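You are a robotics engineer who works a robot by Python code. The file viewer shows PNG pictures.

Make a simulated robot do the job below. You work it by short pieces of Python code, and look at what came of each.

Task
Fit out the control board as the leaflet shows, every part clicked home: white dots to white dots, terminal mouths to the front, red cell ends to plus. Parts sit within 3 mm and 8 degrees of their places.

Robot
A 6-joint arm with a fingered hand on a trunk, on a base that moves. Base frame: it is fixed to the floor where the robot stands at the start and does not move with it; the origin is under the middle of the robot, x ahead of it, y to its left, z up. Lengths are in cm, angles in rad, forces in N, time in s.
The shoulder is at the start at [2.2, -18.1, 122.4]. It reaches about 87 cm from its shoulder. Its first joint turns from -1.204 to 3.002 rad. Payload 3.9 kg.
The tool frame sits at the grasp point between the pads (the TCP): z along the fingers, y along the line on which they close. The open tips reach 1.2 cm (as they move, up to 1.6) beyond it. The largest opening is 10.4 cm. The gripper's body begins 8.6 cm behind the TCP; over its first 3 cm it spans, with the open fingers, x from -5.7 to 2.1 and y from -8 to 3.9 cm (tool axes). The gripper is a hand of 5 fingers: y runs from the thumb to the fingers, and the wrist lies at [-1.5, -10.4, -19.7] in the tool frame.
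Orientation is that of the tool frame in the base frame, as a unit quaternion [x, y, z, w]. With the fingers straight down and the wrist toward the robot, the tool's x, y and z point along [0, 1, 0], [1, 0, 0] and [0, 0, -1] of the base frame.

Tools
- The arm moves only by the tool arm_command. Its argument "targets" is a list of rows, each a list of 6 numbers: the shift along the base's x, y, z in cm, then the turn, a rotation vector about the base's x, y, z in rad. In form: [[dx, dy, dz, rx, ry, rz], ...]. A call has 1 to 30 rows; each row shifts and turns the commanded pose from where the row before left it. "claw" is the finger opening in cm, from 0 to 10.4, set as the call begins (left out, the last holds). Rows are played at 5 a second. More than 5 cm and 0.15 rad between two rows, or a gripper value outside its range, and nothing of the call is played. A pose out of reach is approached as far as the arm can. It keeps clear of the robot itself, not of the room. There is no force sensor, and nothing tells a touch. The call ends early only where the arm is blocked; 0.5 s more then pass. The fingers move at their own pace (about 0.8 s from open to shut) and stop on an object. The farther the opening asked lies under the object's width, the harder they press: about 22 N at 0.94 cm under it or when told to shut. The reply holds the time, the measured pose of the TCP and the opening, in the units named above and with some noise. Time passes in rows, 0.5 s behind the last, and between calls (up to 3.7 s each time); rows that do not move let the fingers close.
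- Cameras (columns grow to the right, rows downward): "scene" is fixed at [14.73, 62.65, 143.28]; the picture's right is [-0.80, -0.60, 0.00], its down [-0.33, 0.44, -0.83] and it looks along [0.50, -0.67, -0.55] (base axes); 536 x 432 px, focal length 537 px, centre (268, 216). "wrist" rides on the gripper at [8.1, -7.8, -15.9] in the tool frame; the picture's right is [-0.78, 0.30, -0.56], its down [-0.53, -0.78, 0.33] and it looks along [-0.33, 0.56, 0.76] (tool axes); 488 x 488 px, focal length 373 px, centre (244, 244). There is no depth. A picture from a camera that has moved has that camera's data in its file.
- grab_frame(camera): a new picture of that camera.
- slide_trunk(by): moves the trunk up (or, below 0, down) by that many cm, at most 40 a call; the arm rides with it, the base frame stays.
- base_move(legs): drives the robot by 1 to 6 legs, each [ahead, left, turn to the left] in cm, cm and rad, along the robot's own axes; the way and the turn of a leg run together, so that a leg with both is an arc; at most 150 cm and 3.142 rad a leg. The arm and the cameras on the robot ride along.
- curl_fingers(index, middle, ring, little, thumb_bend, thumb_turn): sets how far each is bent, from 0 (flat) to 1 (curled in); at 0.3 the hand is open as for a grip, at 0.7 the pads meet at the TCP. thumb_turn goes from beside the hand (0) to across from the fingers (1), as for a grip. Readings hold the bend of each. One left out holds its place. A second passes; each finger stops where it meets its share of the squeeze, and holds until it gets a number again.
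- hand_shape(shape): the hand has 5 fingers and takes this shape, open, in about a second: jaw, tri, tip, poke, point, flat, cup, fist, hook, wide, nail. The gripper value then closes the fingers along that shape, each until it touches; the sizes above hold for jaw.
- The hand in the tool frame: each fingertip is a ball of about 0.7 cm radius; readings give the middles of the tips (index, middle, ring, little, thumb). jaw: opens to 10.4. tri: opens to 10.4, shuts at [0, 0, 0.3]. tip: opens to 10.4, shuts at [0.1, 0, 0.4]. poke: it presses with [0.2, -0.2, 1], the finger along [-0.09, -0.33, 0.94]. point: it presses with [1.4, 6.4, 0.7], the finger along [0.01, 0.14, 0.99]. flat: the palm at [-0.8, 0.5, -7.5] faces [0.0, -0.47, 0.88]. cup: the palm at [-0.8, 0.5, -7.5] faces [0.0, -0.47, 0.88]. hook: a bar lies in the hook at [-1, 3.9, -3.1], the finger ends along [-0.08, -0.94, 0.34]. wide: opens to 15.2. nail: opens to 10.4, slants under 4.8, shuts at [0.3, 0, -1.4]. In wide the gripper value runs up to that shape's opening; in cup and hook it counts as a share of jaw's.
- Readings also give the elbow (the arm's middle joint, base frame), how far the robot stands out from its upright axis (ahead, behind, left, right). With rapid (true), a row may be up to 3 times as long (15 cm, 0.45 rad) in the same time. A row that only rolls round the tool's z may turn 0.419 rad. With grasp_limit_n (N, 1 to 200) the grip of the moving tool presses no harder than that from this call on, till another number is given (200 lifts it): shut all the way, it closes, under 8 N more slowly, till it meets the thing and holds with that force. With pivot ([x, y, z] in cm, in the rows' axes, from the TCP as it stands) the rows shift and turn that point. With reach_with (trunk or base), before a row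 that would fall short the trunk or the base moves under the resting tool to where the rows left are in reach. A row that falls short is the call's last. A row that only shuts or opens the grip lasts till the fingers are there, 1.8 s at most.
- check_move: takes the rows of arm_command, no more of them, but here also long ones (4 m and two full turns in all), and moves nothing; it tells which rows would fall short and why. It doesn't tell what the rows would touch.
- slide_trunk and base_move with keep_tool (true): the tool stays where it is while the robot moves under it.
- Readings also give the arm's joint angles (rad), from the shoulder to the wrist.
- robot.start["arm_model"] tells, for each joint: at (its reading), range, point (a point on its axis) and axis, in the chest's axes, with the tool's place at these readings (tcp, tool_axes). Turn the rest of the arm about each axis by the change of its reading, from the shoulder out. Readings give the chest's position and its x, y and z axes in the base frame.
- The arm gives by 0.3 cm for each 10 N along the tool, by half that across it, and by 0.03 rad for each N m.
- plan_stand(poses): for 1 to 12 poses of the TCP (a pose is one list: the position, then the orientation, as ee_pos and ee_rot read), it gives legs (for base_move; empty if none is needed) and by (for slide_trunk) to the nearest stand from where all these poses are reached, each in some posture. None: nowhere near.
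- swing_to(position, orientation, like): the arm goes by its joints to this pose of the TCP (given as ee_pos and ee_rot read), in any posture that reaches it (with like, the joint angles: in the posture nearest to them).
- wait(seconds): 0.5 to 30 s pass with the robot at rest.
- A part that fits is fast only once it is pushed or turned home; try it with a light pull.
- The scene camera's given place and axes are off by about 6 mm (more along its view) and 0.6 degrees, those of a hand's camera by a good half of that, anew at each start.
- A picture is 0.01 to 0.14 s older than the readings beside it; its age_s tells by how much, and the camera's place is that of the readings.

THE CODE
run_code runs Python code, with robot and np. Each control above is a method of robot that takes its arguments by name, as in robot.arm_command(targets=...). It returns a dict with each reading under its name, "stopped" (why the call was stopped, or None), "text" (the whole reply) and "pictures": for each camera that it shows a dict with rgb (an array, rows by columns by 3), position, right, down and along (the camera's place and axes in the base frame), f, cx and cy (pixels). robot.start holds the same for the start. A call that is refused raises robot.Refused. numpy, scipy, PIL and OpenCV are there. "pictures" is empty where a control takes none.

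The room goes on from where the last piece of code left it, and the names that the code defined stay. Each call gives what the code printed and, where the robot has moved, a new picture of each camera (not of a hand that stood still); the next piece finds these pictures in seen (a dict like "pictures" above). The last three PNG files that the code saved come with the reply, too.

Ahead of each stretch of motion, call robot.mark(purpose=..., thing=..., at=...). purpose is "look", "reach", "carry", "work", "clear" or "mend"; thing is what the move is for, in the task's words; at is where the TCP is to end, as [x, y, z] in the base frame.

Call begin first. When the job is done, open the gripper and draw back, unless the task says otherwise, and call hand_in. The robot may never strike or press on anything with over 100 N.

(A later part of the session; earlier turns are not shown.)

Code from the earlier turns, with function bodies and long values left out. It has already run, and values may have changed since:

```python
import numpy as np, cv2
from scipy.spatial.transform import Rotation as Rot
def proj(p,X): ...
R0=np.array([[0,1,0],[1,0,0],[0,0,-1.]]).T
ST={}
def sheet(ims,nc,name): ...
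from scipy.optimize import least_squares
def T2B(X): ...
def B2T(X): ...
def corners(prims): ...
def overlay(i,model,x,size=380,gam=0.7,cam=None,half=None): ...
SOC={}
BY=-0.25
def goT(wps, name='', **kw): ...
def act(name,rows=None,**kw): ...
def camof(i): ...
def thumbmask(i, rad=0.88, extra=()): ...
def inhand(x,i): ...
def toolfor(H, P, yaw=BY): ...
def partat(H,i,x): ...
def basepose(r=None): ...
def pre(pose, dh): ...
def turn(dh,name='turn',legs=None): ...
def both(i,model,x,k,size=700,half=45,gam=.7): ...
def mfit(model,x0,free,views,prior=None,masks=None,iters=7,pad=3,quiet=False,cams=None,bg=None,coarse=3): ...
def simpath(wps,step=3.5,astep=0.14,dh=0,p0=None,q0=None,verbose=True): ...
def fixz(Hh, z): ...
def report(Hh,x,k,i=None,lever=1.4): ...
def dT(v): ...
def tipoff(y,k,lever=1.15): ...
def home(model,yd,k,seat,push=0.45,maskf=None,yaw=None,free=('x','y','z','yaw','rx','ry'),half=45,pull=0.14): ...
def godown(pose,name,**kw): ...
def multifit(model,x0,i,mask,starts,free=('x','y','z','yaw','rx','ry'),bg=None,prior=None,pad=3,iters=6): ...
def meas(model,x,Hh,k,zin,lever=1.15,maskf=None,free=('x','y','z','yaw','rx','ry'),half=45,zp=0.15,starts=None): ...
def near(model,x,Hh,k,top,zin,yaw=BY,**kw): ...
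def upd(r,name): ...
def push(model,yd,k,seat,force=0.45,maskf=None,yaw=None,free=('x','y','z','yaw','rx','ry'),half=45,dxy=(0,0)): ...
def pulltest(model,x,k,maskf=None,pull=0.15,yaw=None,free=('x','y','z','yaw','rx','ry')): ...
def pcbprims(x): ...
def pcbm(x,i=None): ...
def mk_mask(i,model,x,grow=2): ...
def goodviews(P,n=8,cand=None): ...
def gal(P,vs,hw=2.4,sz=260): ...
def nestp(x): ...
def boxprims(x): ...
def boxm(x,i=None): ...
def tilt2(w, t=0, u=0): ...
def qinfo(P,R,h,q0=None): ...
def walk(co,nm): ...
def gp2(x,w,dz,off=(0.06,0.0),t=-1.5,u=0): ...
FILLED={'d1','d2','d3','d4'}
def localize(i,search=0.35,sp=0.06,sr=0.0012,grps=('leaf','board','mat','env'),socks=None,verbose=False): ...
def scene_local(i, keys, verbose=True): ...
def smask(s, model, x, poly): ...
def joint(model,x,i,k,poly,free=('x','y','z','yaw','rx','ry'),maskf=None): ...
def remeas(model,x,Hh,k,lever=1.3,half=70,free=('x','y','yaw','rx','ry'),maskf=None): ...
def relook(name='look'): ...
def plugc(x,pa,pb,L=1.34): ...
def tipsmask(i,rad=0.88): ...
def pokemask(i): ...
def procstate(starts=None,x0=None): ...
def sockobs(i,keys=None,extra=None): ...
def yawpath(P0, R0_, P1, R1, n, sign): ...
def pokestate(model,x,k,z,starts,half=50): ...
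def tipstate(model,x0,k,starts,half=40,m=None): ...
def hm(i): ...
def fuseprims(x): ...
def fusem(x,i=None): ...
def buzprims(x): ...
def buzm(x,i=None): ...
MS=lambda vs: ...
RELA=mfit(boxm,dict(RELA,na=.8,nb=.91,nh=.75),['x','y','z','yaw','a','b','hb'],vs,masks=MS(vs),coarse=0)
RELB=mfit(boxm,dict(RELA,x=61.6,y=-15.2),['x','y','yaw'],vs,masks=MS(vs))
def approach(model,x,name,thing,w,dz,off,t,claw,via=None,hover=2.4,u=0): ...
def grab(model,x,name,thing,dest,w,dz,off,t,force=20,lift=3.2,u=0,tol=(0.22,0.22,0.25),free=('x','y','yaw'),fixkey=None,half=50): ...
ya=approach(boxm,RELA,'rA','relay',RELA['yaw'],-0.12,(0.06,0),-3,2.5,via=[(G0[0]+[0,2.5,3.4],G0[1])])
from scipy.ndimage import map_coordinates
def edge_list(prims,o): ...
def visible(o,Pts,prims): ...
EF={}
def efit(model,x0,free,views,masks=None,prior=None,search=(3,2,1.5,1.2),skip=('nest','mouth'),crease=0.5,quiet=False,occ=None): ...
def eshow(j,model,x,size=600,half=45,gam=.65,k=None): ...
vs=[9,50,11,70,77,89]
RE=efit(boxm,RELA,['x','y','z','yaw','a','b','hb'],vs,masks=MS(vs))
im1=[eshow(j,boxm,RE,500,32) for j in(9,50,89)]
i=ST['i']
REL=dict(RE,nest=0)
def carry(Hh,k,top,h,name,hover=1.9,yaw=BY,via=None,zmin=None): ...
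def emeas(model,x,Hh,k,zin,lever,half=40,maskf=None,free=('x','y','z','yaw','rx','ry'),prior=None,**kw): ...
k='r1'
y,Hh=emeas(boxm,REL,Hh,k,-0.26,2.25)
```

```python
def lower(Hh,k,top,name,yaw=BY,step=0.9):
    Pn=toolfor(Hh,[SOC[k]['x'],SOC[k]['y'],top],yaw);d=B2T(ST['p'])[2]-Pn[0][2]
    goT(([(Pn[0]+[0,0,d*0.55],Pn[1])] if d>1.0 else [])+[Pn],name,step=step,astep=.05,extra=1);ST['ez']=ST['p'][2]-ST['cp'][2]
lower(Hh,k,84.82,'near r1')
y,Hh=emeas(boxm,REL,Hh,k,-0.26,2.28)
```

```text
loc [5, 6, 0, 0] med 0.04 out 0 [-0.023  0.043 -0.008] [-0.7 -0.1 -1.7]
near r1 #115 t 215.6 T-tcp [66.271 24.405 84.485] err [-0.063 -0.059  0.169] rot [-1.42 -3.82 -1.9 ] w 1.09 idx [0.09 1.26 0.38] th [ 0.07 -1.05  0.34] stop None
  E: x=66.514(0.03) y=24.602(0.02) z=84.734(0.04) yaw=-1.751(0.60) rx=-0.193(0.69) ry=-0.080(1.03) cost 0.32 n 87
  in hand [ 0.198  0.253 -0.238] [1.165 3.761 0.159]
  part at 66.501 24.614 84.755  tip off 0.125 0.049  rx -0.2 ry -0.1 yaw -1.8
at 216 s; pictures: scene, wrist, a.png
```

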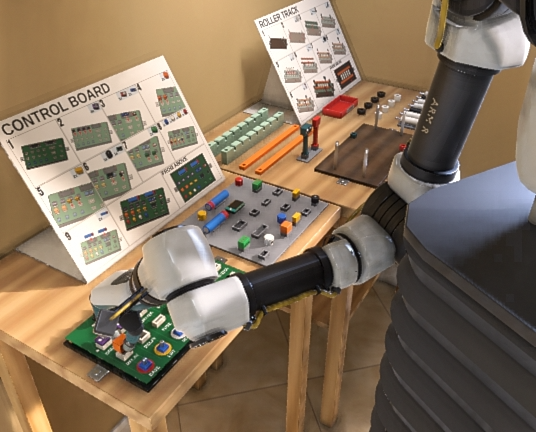

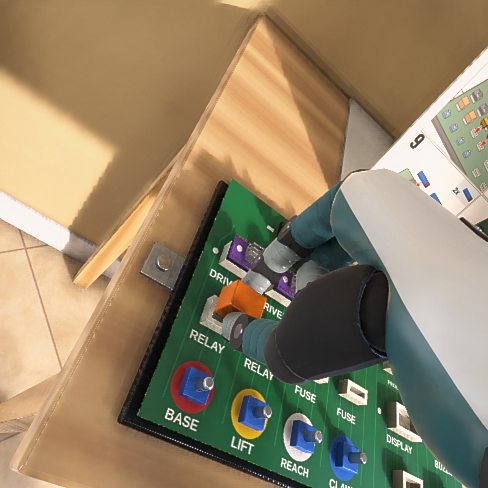

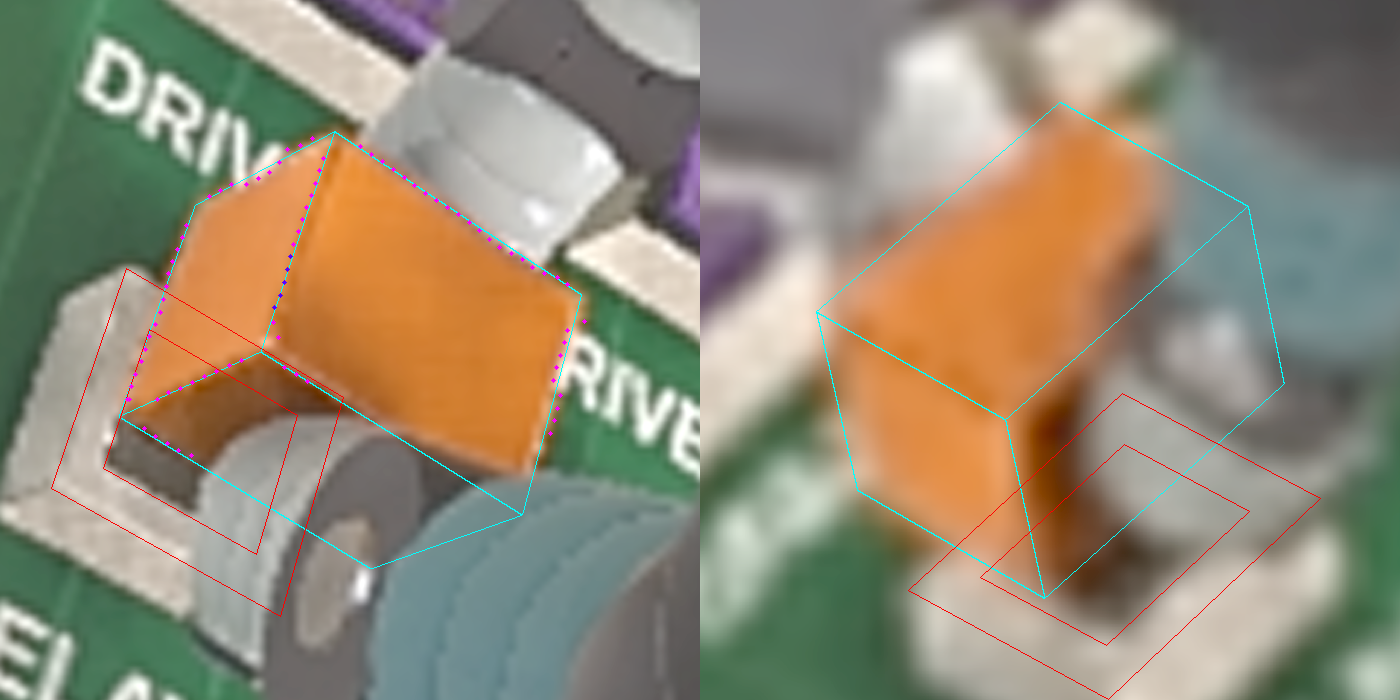

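```python
def nudge(y,k,lever,name,dz=0.0,gain=1.0):
    e=tipoff(y,k,lever)*gain;act(name,[dT([-e[0],-e[1],dz]),[0.]*6]);ST['ez']=ST['p'][2]-ST['cp'][2]
nudge(y,k,2.28,'centre r1',dz=-0.04)
y,Hh=emeas(boxm,REL,Hh,k,-0.26,2.28)
```

```text
loc [5, 6, 0, 0] med 0.06 out 0 [-0.026  0.034  0.02 ] [-1.2  0.7 -1.4]
centre r1 #116 t 216.3 T-tcp [66.133 24.307 84.435] err [-0.077 -0.109  0.16 ] rot [-1.7  -4.   -1.85] w 1.09 idx [0.09 1.26 0.38] th [ 0.17 -1.13  0.33] stop None
  E: x=66.372(0.03) y=24.526(0.02) z=84.696(0.04) yaw=-3.090(0.60) rx=1.146(0.66) ry=-0.376(0.91) cost 0.31 n 90
  in hand [ 0.219  0.25  -0.25 ] [ 2.732  3.657 -1.28 ]
  part at 66.365 24.532 84.705  tip off 0.004 0.019  rx 1.1 ry -0.4 yaw -3.1
at 216 s; pictures: scene, wrist, a.png
```

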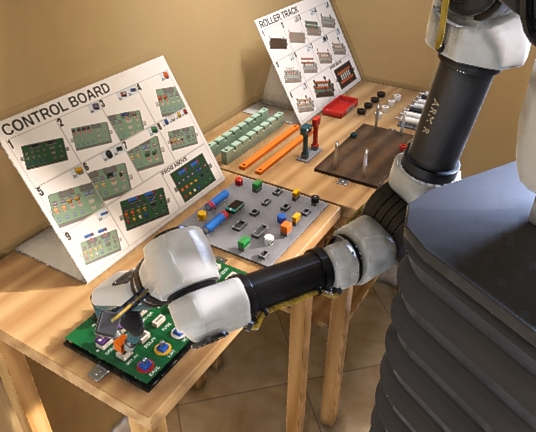

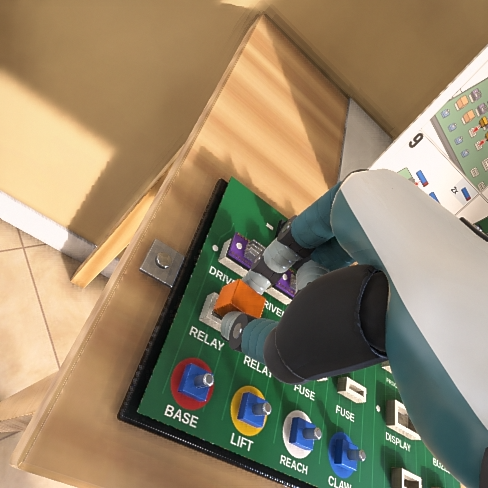

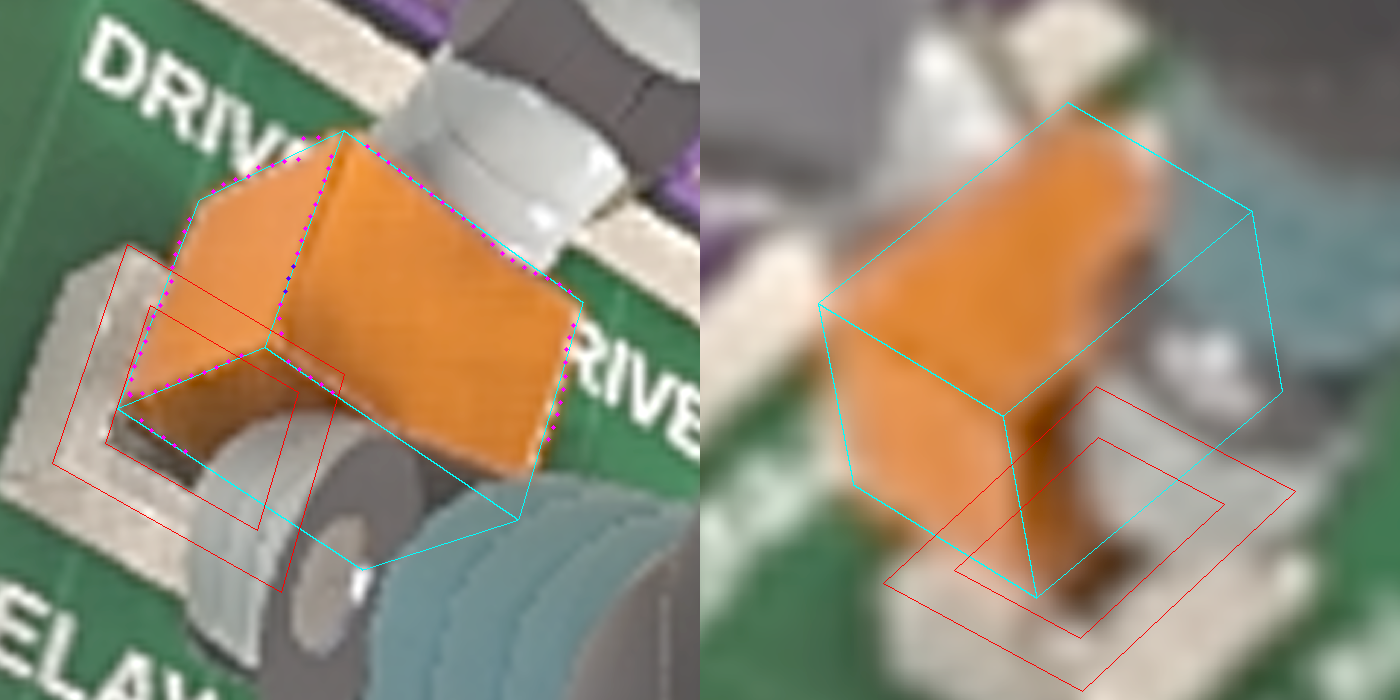

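```python
import inspect
def rd(d,n=3):
    if isinstance(d,dict): return {k_:rd(v,n) for k_,v in d.items()}
    if isinstance(d,(float,np.floating)): return round(float(d),n)
    if isinstance(d,np.ndarray): return np.round(d,n).tolist()
    return d
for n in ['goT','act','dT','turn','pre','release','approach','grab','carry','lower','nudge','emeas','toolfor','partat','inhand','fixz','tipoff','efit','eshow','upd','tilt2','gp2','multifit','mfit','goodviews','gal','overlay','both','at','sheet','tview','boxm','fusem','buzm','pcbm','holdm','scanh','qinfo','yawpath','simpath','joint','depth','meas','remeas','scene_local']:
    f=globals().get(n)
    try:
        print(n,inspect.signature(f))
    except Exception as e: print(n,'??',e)
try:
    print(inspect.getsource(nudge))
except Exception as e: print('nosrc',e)
print(rd({k_:v for k_,v in ST.items() if k_!='r'}))
print(rd(y),rd(Hh),k)
```

```text
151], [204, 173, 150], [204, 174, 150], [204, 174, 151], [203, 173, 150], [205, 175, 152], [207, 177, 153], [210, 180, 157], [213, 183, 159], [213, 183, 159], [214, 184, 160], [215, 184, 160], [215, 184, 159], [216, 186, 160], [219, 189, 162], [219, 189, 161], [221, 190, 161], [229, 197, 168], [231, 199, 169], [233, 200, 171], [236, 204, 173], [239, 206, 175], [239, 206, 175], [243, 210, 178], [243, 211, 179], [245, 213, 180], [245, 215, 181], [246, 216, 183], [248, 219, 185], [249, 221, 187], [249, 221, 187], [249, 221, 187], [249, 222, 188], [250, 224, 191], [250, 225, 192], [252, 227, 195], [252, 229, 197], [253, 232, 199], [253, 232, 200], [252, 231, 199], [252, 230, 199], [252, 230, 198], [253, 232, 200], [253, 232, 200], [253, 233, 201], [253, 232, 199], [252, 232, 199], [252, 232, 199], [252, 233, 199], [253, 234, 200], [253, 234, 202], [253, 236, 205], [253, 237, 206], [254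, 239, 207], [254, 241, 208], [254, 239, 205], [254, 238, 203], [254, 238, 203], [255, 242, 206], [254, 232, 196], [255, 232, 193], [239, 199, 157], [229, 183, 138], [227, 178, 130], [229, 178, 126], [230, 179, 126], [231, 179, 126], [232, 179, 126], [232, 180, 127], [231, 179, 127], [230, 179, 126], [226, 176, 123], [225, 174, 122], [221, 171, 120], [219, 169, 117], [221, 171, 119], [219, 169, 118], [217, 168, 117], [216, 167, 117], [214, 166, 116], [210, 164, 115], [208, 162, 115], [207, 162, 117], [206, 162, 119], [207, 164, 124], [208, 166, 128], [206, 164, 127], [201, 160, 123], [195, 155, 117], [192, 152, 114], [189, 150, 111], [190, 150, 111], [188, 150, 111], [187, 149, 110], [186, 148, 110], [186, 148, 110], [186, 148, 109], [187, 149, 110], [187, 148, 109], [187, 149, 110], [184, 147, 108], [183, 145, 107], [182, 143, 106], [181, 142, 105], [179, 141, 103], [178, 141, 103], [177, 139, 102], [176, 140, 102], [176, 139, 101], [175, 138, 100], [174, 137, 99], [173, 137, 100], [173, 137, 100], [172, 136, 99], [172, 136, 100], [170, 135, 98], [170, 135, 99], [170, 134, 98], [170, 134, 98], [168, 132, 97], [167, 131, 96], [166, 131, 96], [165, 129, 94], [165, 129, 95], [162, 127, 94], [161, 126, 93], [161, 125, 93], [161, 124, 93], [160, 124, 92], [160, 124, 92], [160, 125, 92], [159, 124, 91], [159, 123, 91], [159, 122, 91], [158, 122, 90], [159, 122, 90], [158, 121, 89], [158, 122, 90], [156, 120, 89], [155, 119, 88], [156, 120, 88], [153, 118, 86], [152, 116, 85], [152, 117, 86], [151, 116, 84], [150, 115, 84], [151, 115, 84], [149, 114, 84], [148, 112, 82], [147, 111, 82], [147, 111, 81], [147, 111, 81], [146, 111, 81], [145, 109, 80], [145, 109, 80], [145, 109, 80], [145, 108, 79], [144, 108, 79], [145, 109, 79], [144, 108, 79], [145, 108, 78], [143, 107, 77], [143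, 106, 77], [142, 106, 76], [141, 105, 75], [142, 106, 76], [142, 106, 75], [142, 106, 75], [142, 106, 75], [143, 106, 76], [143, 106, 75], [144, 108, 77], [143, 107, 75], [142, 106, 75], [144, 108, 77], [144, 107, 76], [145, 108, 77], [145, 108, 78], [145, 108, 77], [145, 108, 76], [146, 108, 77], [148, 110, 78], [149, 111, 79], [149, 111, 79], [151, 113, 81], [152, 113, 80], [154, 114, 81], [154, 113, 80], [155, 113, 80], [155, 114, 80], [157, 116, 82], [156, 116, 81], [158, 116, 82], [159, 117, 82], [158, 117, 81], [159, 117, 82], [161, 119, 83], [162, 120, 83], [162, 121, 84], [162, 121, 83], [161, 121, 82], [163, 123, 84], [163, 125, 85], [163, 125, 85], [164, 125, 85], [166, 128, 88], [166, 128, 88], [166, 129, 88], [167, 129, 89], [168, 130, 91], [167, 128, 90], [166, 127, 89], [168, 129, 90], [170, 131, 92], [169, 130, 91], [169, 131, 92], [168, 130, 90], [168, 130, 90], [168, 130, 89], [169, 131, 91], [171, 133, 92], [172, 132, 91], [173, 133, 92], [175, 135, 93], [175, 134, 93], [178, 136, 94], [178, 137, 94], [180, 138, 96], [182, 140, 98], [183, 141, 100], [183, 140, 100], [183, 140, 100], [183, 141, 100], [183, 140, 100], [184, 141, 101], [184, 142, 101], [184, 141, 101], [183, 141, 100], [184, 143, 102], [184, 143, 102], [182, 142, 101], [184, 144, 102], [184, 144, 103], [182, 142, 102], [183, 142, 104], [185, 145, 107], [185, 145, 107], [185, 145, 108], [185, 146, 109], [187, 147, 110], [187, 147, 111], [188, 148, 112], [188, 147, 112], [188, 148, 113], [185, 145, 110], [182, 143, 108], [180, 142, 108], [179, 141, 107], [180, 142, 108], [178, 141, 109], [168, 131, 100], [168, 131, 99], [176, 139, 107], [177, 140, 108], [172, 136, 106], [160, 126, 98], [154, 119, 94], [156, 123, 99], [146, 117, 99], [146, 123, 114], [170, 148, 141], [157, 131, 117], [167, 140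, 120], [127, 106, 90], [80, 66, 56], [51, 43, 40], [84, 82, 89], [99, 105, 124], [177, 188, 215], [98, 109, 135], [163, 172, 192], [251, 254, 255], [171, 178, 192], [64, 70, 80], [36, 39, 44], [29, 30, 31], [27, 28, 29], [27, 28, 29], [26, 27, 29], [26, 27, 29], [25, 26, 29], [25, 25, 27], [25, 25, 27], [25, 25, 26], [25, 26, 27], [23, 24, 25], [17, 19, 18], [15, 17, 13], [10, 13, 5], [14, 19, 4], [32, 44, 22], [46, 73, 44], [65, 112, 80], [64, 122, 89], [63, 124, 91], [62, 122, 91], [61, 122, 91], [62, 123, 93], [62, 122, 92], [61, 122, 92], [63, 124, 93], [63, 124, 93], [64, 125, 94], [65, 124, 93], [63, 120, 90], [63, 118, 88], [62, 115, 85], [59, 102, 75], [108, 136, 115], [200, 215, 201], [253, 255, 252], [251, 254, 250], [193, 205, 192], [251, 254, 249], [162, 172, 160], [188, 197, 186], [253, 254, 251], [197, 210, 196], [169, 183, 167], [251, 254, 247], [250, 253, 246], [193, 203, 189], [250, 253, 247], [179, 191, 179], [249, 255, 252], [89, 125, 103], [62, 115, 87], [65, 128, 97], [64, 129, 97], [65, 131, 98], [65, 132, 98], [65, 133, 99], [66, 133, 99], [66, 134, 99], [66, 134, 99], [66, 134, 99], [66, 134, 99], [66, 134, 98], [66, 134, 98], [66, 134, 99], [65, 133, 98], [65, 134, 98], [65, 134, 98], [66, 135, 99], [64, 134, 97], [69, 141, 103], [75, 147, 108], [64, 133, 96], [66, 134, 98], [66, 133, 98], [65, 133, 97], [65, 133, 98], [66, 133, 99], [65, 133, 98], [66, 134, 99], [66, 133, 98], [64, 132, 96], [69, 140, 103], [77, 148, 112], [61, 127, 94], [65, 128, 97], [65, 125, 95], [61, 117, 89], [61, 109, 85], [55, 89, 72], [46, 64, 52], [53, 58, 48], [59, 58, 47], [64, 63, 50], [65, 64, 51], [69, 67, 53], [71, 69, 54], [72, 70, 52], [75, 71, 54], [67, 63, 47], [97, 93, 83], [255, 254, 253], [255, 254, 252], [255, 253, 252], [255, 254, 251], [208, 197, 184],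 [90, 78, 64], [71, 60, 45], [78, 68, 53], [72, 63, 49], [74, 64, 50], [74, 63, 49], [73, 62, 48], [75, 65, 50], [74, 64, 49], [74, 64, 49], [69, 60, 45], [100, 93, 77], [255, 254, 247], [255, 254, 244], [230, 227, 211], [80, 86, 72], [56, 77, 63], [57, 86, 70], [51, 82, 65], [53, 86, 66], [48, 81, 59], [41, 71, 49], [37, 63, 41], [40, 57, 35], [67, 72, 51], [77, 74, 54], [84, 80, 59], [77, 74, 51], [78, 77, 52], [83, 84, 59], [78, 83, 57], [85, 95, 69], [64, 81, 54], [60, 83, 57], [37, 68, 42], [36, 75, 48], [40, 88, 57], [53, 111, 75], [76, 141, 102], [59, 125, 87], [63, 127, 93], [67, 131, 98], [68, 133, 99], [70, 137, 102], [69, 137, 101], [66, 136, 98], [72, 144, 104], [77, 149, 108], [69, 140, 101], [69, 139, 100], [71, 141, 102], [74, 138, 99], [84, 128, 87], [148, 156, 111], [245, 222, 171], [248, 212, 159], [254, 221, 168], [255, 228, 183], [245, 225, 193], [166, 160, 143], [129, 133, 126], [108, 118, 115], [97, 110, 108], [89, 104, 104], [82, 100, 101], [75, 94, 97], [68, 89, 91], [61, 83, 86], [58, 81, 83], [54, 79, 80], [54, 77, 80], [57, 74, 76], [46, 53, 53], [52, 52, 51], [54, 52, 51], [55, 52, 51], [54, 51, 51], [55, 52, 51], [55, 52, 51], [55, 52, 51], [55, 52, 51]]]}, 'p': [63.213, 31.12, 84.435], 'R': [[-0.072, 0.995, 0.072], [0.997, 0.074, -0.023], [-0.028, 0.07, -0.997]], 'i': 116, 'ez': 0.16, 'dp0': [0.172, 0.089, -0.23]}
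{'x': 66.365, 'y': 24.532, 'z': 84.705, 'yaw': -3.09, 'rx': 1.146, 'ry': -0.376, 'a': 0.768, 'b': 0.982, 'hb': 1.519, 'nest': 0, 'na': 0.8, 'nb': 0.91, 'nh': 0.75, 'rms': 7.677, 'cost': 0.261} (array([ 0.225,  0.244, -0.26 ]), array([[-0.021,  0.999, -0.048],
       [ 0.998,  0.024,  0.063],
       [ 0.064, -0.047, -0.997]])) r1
at 216 s; pictures: none, as the robot has not moved
```

```python
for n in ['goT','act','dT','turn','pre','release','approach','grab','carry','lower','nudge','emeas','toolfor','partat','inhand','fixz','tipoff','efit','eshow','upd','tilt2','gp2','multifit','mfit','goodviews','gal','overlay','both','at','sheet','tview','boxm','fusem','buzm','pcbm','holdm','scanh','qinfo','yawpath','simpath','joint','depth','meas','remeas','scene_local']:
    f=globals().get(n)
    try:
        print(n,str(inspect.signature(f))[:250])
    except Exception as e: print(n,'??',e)
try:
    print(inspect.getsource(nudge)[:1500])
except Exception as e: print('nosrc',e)
print(list(ST.keys()))
for n in ['REL','RELB','FUSA','FUSB','BUZ','DISP','TERMA','TERMB']: print(n,rd(globals()[n]))
```

```text
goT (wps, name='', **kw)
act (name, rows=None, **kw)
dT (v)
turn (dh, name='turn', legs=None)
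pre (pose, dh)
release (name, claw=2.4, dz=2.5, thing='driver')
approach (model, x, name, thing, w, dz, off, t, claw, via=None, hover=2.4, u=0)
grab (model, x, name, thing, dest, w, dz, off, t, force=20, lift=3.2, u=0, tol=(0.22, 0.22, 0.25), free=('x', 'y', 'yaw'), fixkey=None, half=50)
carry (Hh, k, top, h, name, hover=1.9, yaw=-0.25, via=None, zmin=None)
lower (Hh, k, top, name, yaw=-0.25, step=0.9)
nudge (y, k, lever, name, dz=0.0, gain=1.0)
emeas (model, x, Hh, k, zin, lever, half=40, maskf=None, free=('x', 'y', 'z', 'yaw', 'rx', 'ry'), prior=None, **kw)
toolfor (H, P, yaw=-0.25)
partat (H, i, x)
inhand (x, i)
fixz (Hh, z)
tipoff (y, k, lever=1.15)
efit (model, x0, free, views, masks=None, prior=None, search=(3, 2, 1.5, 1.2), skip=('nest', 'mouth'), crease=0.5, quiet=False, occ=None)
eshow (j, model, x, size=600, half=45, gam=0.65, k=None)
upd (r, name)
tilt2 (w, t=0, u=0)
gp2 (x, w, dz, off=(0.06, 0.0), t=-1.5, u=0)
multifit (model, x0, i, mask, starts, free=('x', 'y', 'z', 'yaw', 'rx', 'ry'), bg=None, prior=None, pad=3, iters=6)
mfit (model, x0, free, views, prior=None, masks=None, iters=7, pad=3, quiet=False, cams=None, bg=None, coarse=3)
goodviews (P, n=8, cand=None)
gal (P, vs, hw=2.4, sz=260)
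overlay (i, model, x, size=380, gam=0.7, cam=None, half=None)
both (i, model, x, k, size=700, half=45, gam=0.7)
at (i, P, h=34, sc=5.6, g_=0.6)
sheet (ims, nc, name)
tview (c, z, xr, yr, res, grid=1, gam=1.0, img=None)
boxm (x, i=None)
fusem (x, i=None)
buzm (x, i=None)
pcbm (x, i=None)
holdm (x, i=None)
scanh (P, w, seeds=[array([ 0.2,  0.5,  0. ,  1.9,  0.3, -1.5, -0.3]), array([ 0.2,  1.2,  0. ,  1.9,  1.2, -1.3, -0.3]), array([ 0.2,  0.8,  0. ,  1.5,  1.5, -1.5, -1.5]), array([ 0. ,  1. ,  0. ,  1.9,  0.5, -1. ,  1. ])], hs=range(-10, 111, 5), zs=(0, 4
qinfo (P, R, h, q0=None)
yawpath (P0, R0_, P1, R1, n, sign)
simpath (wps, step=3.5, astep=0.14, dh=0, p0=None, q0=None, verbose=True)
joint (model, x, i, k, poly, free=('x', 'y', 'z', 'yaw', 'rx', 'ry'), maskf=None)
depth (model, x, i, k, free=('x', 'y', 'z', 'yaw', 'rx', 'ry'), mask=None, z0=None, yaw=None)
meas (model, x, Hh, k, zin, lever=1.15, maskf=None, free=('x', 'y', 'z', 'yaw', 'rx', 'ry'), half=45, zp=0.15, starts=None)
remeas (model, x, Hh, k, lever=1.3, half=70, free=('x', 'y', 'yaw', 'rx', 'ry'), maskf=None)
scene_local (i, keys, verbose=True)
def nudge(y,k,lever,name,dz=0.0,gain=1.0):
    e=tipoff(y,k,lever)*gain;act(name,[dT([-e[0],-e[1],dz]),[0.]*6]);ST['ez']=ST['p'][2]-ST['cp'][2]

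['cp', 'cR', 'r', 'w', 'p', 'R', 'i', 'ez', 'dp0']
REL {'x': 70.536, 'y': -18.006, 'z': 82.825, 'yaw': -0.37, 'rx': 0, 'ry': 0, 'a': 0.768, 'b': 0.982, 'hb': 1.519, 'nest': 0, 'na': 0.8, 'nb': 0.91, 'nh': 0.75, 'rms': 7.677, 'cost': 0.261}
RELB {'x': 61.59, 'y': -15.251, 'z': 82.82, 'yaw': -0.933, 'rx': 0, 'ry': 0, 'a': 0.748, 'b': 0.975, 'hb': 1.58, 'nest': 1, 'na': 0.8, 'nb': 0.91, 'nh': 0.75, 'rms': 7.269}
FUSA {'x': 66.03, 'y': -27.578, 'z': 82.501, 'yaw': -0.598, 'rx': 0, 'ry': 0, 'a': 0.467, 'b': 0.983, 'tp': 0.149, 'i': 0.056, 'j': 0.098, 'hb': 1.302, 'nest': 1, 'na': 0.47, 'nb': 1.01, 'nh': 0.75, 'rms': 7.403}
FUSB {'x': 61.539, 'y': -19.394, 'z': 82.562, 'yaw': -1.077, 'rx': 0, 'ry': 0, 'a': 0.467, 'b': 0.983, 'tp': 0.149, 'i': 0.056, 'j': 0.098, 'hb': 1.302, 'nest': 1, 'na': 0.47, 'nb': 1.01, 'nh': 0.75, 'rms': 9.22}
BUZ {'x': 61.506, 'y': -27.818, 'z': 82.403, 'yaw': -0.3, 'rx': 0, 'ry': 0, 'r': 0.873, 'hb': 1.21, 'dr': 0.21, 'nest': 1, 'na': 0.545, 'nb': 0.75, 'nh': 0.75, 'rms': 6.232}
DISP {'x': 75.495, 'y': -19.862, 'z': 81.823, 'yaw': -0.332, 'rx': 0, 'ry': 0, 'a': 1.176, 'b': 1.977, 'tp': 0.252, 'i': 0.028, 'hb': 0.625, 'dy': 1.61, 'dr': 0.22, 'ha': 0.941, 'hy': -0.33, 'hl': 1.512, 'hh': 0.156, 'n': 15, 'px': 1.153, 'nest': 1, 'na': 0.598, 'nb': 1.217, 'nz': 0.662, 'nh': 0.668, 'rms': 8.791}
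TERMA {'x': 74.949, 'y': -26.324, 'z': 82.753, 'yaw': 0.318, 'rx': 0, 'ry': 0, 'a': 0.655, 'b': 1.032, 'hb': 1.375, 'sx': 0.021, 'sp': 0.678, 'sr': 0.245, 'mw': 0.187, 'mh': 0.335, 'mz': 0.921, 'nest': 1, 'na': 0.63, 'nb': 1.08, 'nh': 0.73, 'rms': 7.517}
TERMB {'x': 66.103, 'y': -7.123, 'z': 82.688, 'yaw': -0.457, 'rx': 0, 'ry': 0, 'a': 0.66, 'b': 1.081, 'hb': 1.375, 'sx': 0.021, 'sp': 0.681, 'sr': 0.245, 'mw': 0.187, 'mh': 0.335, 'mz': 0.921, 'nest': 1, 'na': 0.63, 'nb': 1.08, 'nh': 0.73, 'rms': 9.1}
at 216 s; pictures: none, as the robot has not moved
```

```python
def frc(): return (ST['p'][2]-ST['cp'][2]-ST['ez'])/0.03
def topz(Hh): return partat(Hh,ST['i'],REL)['z']
k='r1'
robot.mark(purpose='work',thing='relay',at=(ST['p']+[0,0,-0.76]).tolist())
act('into mouth',[[0,0,-0.12,0,0,0.04],[0,0,-0.2,0,0,0],[0.]*6])
print('top',topz(Hh),'F',frc())
y,H2=emeas(boxm,REL,Hh,k,None,2.2)
print(rd(y))
```

```text
loc [1, 6, 0, 0] med 0.05 out 0 [0.035 0.039 0.036] [-0.9 -0.1  0.5]
into mouth #117 t 217.2 T-tcp [66.139 24.319 84.242] err [-0.071 -0.097  0.287] rot [-1.6  -4.03  0.64] w 1.09 idx [0.09 1.26 0.38] th [ 0.17 -1.13  0.33] stop None
top 84.51236766101987 F 4.231807064635026
  E: x=66.367(0.03) y=24.536(0.02) z=84.519(0.04) yaw=-0.497(0.71) rx=1.135(0.72) ry=0.612(1.27) cost 0.37 n 88
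  in hand [ 0.207  0.25  -0.265] [ 2.725  4.637 -1.172]
  part at 66.367 24.536 84.519  tip off -0.035 0.022  rx 1.1 ry 0.6 yaw -0.5
{'x': 66.367, 'y': 24.536, 'z': 84.519, 'yaw': -0.497, 'rx': 1.135, 'ry': 0.612, 'a': 0.768, 'b': 0.982, 'hb': 1.519, 'nest': 0, 'na': 0.8, 'nb': 0.91, 'nh': 0.75, 'rms': 7.677, 'cost': 0.261}
at 217 s; pictures: scene, wrist, a.png
```

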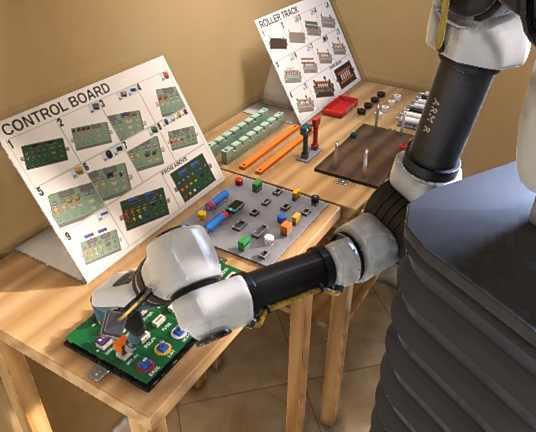

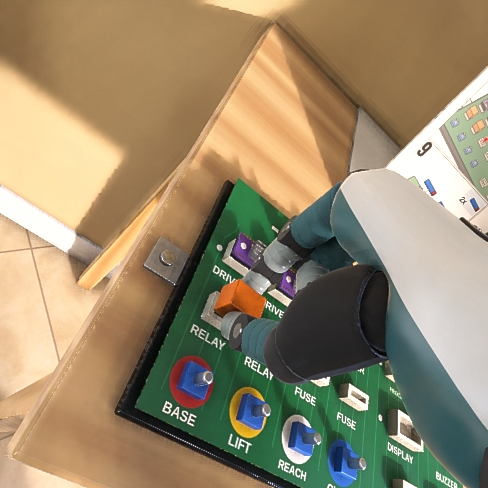

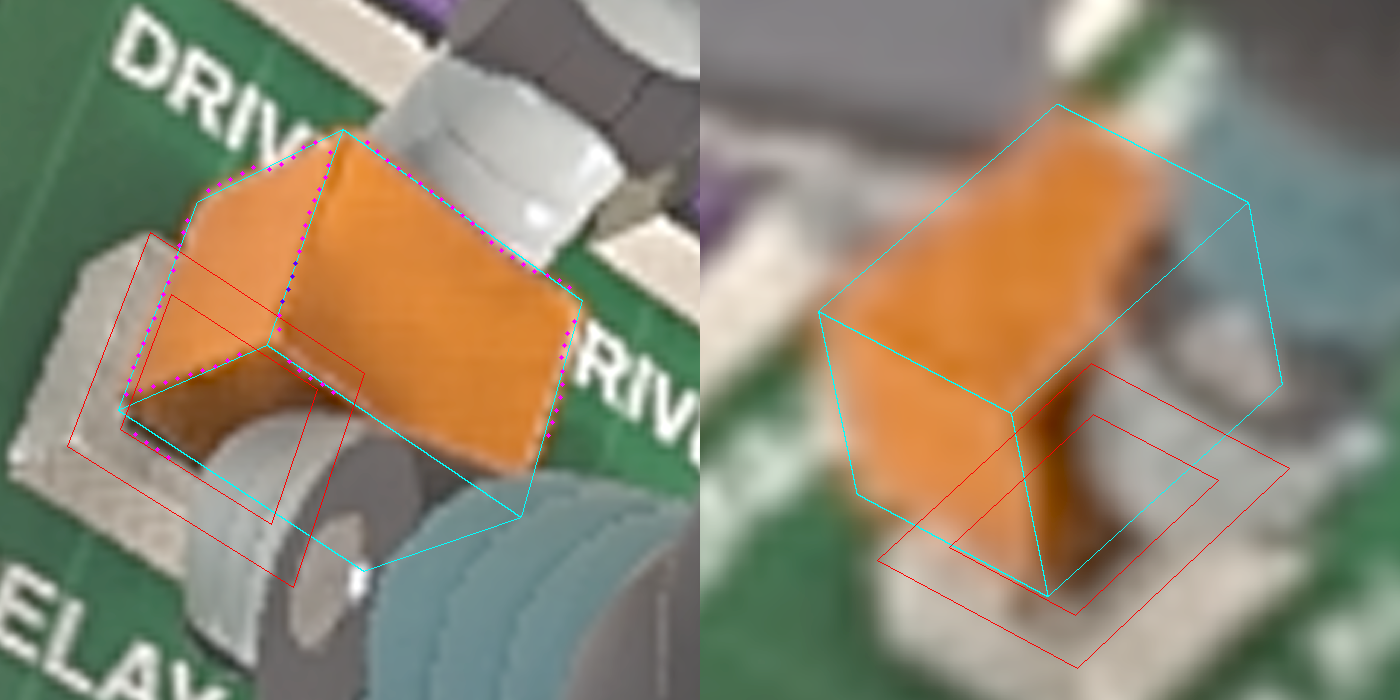

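```python
act('push',[[0,0,-0.3,0,0,0],[0.]*6]);print('top',topz(Hh),'F',frc())
if topz(Hh)<84.45:
    act('push',[[0,0,-0.25,0,0,0],[0,0,-0.25,0,0,0],[0,0,-0.2,0,0,0],[0.]*6]);print('top',topz(Hh),'F',frc())
y,H2=emeas(boxm,REL,Hh,k,None,2.2,prior={'z':.1,'rx':3,'ry':3,'yaw':3})
```

```text
loc [1, 5, 0, 0] med 0.07 out 0 [ 0.023 -0.045  0.041] [-1.2  0.1 -0.6]
push #118 t 217.8 T-tcp [66.116 24.32  84.144] err [-0.094 -0.096  0.488] rot [-1.56 -4.21  0.67] w 1.09 idx [0.09 1.26 0.38] th [ 0.17 -1.13  0.33] stop None
top 84.41449962744618 F 10.940728640053976
  loc [1, 5, 0, 1] med 0.07 out 0 [-0.024 -0.037 -0.013] [ 0.1 -0.5 -2.1]
push #119 t 218.8 T-tcp [66.127 24.374 83.567] err [-0.083 -0.041  0.611] rot [-1.51 -4.31  0.75] w 1.09 idx [0.09 1.26 0.38] th [ 0.14 -1.08  0.29] stop None
top 83.8384676058796 F 15.053255770511953
  E: x=66.324(0.05) y=24.513(0.04) z=83.916(0.06) yaw=-0.230(0.68) rx=1.694(0.90) ry=-3.230(1.26) cost 0.30 n 85
  in hand [ 0.127  0.225 -0.337] [ 3.164  1.068 -1.041]
  part at 66.324 24.513 83.916  tip off 0.069 0.020  rx 1.7 ry -3.2 yaw -0.2
at 219 s; pictures: scene, wrist, a.png
```

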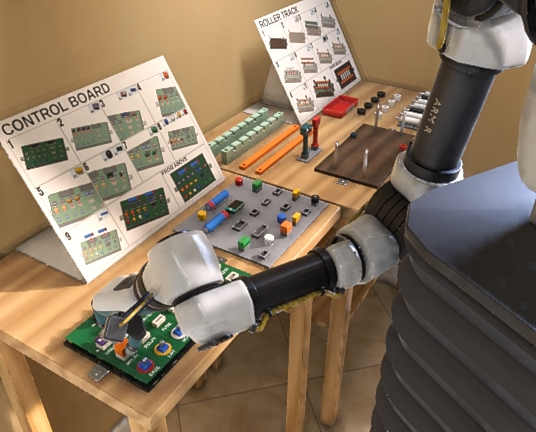

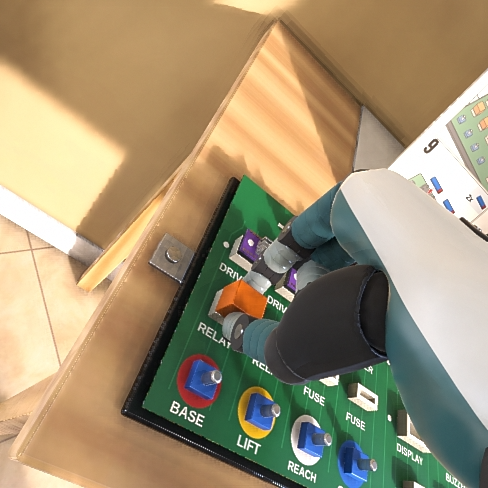

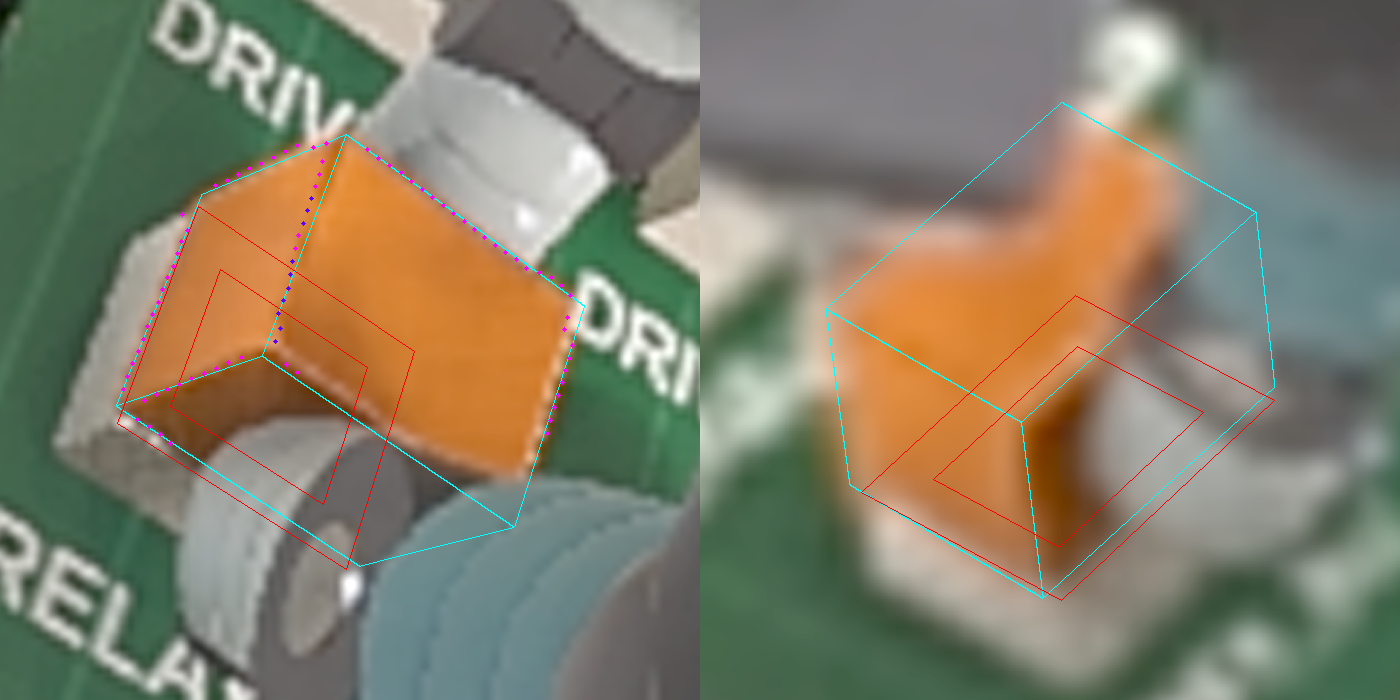

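```python
act('seat',[[0,0,-0.25,0,0,0],[0.]*6]);print('top',topz(Hh),'F',frc())
def letgo(name,thing,claw=2.5,dz=2.6):
    # take the load off, open, rise
    e=ST['p']-ST['cp']-np.array([0,0,ST['ez']]);rel=max(0,e[2]-0.06)
    robot.mark(purpose='clear',thing=thing,at=(ST['p']+[0,0,dz]).tolist())
    robot.arm_command(targets=[[0,0,float(rel),0,0,0]]);ST['cp']=ST['cp']+[0,0,rel]
    return act(name,[[0.]*6,[0,0,dz*.15,0,0,0],[0,0,dz*.35,0,0,0],[0,0,dz*.5,0,0,0]],claw=claw)
if abs(topz(Hh)-83.8)<0.15:
    letgo('off rA','relay');FILLED.add('r1')
    i=ST['i'];RA=dict(REL,x=SOC['r1']['x'],y=SOC['r1']['y'],z=83.945,yaw=BY)
    ya=efit(boxm,RA,['z'],[i,'S%d'%i],masks={i:tipsmask(i)})
    sheet([eshow(i,boxm,ya,700,40,k='r1'),eshow('S%d'%i,boxm,ya,700,15,k='r1')],2,'a.png')
```

```text
loc [0, 4, 0, 1] med 0.12 out 0 [ 0.021 -0.034  0.037] [-0.8 -0.6 -0.8]
seat #120 t 219.3 T-tcp [66.1   24.449 83.573] err [-0.109  0.033  0.867] rot [-1.37 -4.46  0.72] w 1.09 idx [0.09 1.26 0.38] th [ 0.14 -1.08  0.29] stop None
top 83.84580653561032 F 23.592631353765608
  loc [3, 10, 0, 0] med 0.08 out 0 [0.01  0.006 0.038] [-1.  -0.2 -0.4]
off rA #121 t 222.1 T-tcp [66.069 24.224 86.091] err [-0.14  -0.192  0.138] rot [-1.59 -3.98  0.64] w 2.66 idx [-0.03  2.07  0.3 ] th [-0.01 -2.1   0.3 ] stop None
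  E: z=83.955(0.01) cost 0.34 n 149
at 222 s; pictures: scene, wrist, a.png
```

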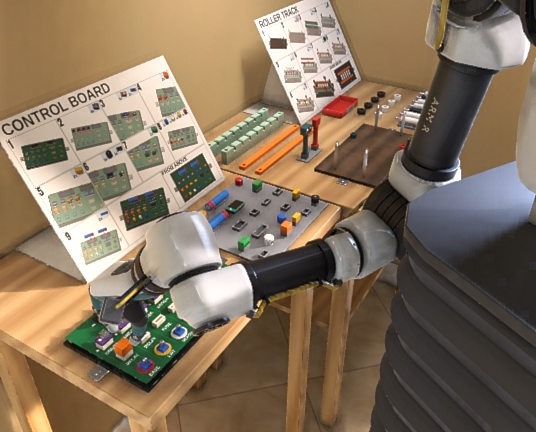

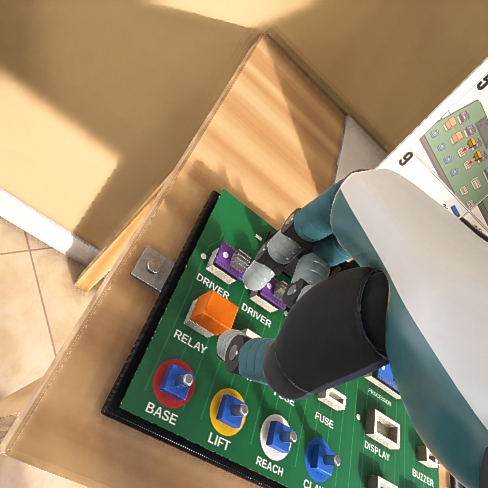

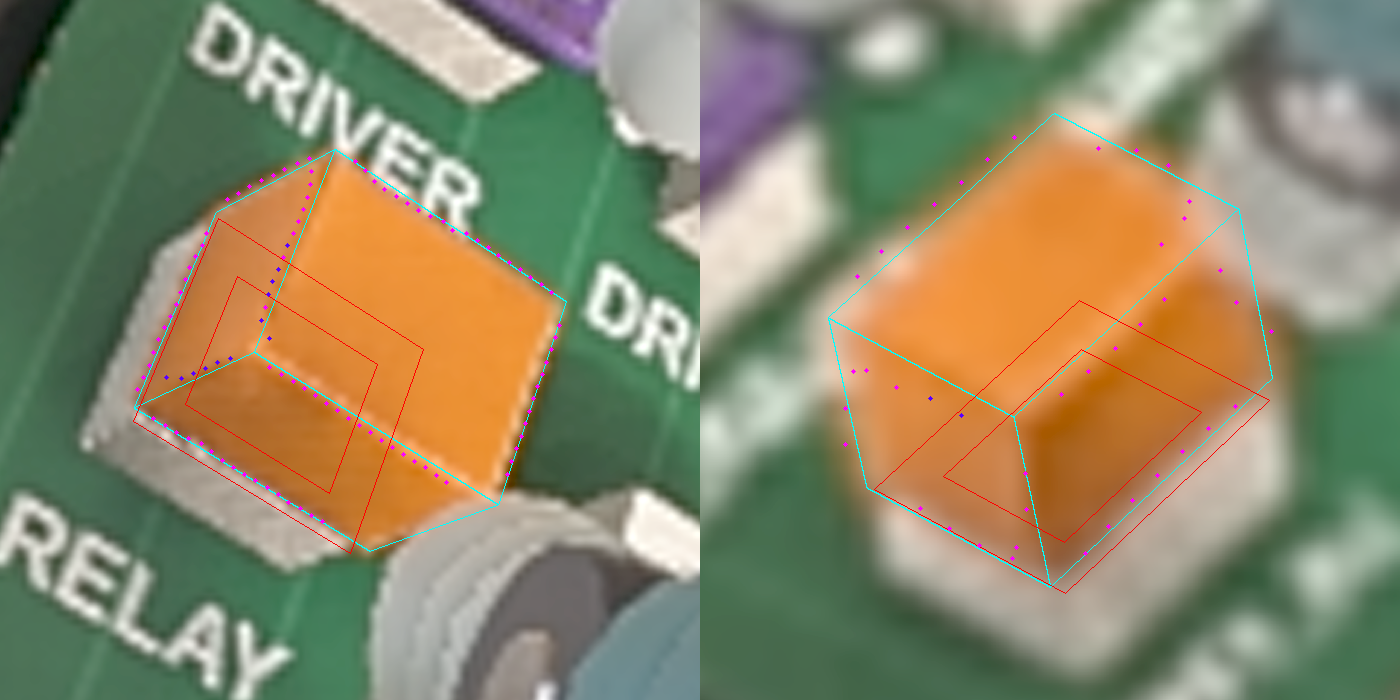

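```python
def fetch(model,x,name,thing,w,dz,off,t,claw,h,hover=3.4,u=0,via=None,free=('x','y','yaw'),dry=False,half=55):
    GP=gp2(x,w,dz,off=off,t=t,u=u);hv=(GP[0]+[0,0,hover],GP[1]);dh=np.radians(h)-basepose()[1];pp=pre(hv,dh)
    wps=(via or [])+[pp];Q=simpath(wps);print('  pre',pp[0],'grasp',qinfo(*GP,h))
    if dry or Q is None:return
    robot.mark(purpose='reach',thing=thing,at=T2B(GP[0]).tolist())
    goT(wps,'to '+name,claw=claw,astep=.14);turn(dh)
    i=ST['i'];y=mfit(model,x,list(free),[i],masks={i:tipsmask(i)},iters=4)
    sheet([overlay(i,model,y,600,.6,half=half)],1,'a.png');return y
RELB=dict(RELB,a=.768,b=.982,hb=1.52)
for h in (25,30,33):fetch(boxm,RELB,'rB','relay',0,-0.12,(0.1,0.03),-3,2.5,h,dry=True)
```

```text
rows 7 sig 0.36 lim 0.57 body 0.15 maxstep 0.11 end [-0.341  0.55   1.904  0.117 -0.924  0.65 ]
  pre [66.612 22.272 86.098] grasp ([-0.31, 0.48, 1.79, 0.09, -0.84, 0.6], 'lim 0.72 (j3)', 'body 0.45', 'sig 0.41')
rows 6 sig 0.29 lim 0.57 body 0.15 maxstep 0.12 end [-0.499  0.699  1.928  0.069 -0.846  0.913]
  pre [67.465 17.641 86.098] grasp ([-0.45, 0.59, 1.82, 0.04, -0.78, 0.82], 'lim 0.70 (j3)', 'body 0.56', 'sig 0.36')
rows 6 sig 0.23 lim 0.54 body 0.15 maxstep 0.15 end [-0.611  0.797  1.934  0.015 -0.794  1.11 ]
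  pre [67.782 14.834 86.098] grasp ([-0.54, 0.66, 1.82, -0.01, -0.74, 0.98], 'lim 0.62 (j0)', 'body 0.63', 'sig 0.31')
at 222 s; pictures: none, as the robot has not moved
```

```python
yb=fetch(boxm,RELB,'rB','relay',0,-0.12,(0.1,0.03),-3,2.5,30)
i=ST['i'];yb=efit(boxm,dict(yb),['x','y','yaw'],[i],masks={i:tipsmask(i)})
sheet([eshow(i,boxm,yb,700,50)],1,'a.png')
```

```text
rows 6 sig 0.29 lim 0.57 body 0.15 maxstep 0.12 end [-0.499  0.699  1.928  0.069 -0.846  0.913]
  pre [67.465 17.641 86.098] grasp ([-0.45, 0.59, 1.82, 0.04, -0.78, 0.82], 'lim 0.70 (j3)', 'body 0.56', 'sig 0.36')
  loc [0, 15, 0, 0] med 0.12 out 0 [-0.014 -0.111 -0.02 ] [-1.4  0.1 -0.1]
to rB #122 t 224.4 T-tcp [67.464 17.648 86.204] err [-0.14  -0.186  0.243] rot [ 1.04 -2.98 36.04] w 2.66 idx [-0.03  2.07  0.3 ] th [-0.01 -2.1   0.3 ] stop None
  loc [39, 2, 1, 4] med 0.07 out 2 [-0.038 -0.039 -0.024] [ 1.9  1.8 -1.1]
turn #123 t 226.6 T-tcp [ 61.853 -14.918  86.156] err [-0.148  0.029  0.195] rot [ 0.12 -3.09  0.38] w 2.66 idx [-0.03  2.07  0.3 ] th [-0.01 -2.1   0.3 ] stop None
  base [12.89, 11.58, 0.531]
x=61.582 y=-15.268 yaw=0.708 rms 7.6 [123]
  E: x=61.569(0.01) y=-15.272(0.01) yaw=0.108(0.63) cost 0.17 n 79
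at 227 s; pictures: scene, wrist, a.png
```

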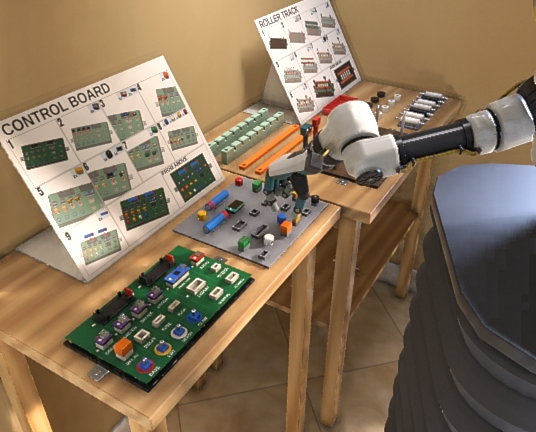

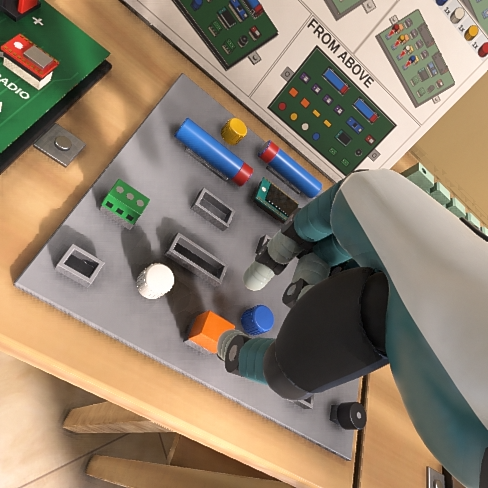

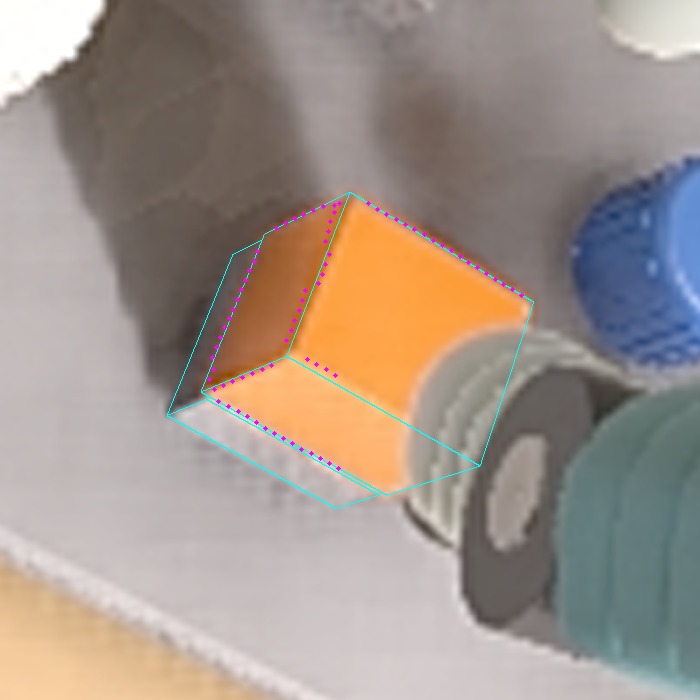

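```python
print([ (q,ST['r'][q]) for q in ST['r'] if 'tip' in q.lower()])
RELB=dict(RELB,x=61.575,y=-15.27,yaw=0.0)
Hh=grab(boxm,RELB,'rB','relay',[SOC['r2']['x'],SOC['r2']['y'],84.0],0,-0.12,(0.1,0.03),-3,force=20,lift=3.2)
print(Hh[0])
```

```text
[('fingertips', [[-0.03, 2.07, 0.3], [-0.8, -0.44, -4.75], [-2.47, -0.71, -5.63], [-3.6, -0.78, -6.21], [-0.01, -2.1, 0.3]])]
  loc [32, 1, 0, 3] med 0.08 out 1 [ 0.016 -0.013  0.042] [ 0.5  0.3 -1.1]
at rB #124 t 228.6 T-tcp [ 61.521 -15.25   82.683] err [-0.247  0.051  0.228] rot [ 0.19 -3.08 -0.07] w 2.66 idx [-0.03  2.07  0.3 ] th [-0.01 -2.1   0.3 ] stop None
x=61.573 y=-15.290 yaw=0.483 rms 10.1 [124]
  grasp error in tool axes [-0.14   0.024 -0.015]
  loc [39, 1, 0, 4] med 0.07 out 1 [ 0.019 -0.037 -0.015] [ 0.2  0.4 -1.1]
lift rB #125 t 230.7 T-tcp [ 61.569 -15.234  86.041] err [-0.199  0.067  0.387] rot [ 0.19 -3.01 -0.1 ] w 1.01 idx [0.11 1.22 0.41] th [ 0.   -1.31  0.28] stop None
x=61.862 y=-15.306 z=86.048 yaw=1.069 rx=-0.628 ry=6.506 rms 9.5 [125]
  in hand [-0.071  0.293  0.009] [-0.853  9.508  1.21 ]
[-0.071  0.293  0.009]
at 231 s; pictures: scene, wrist, a.png
```

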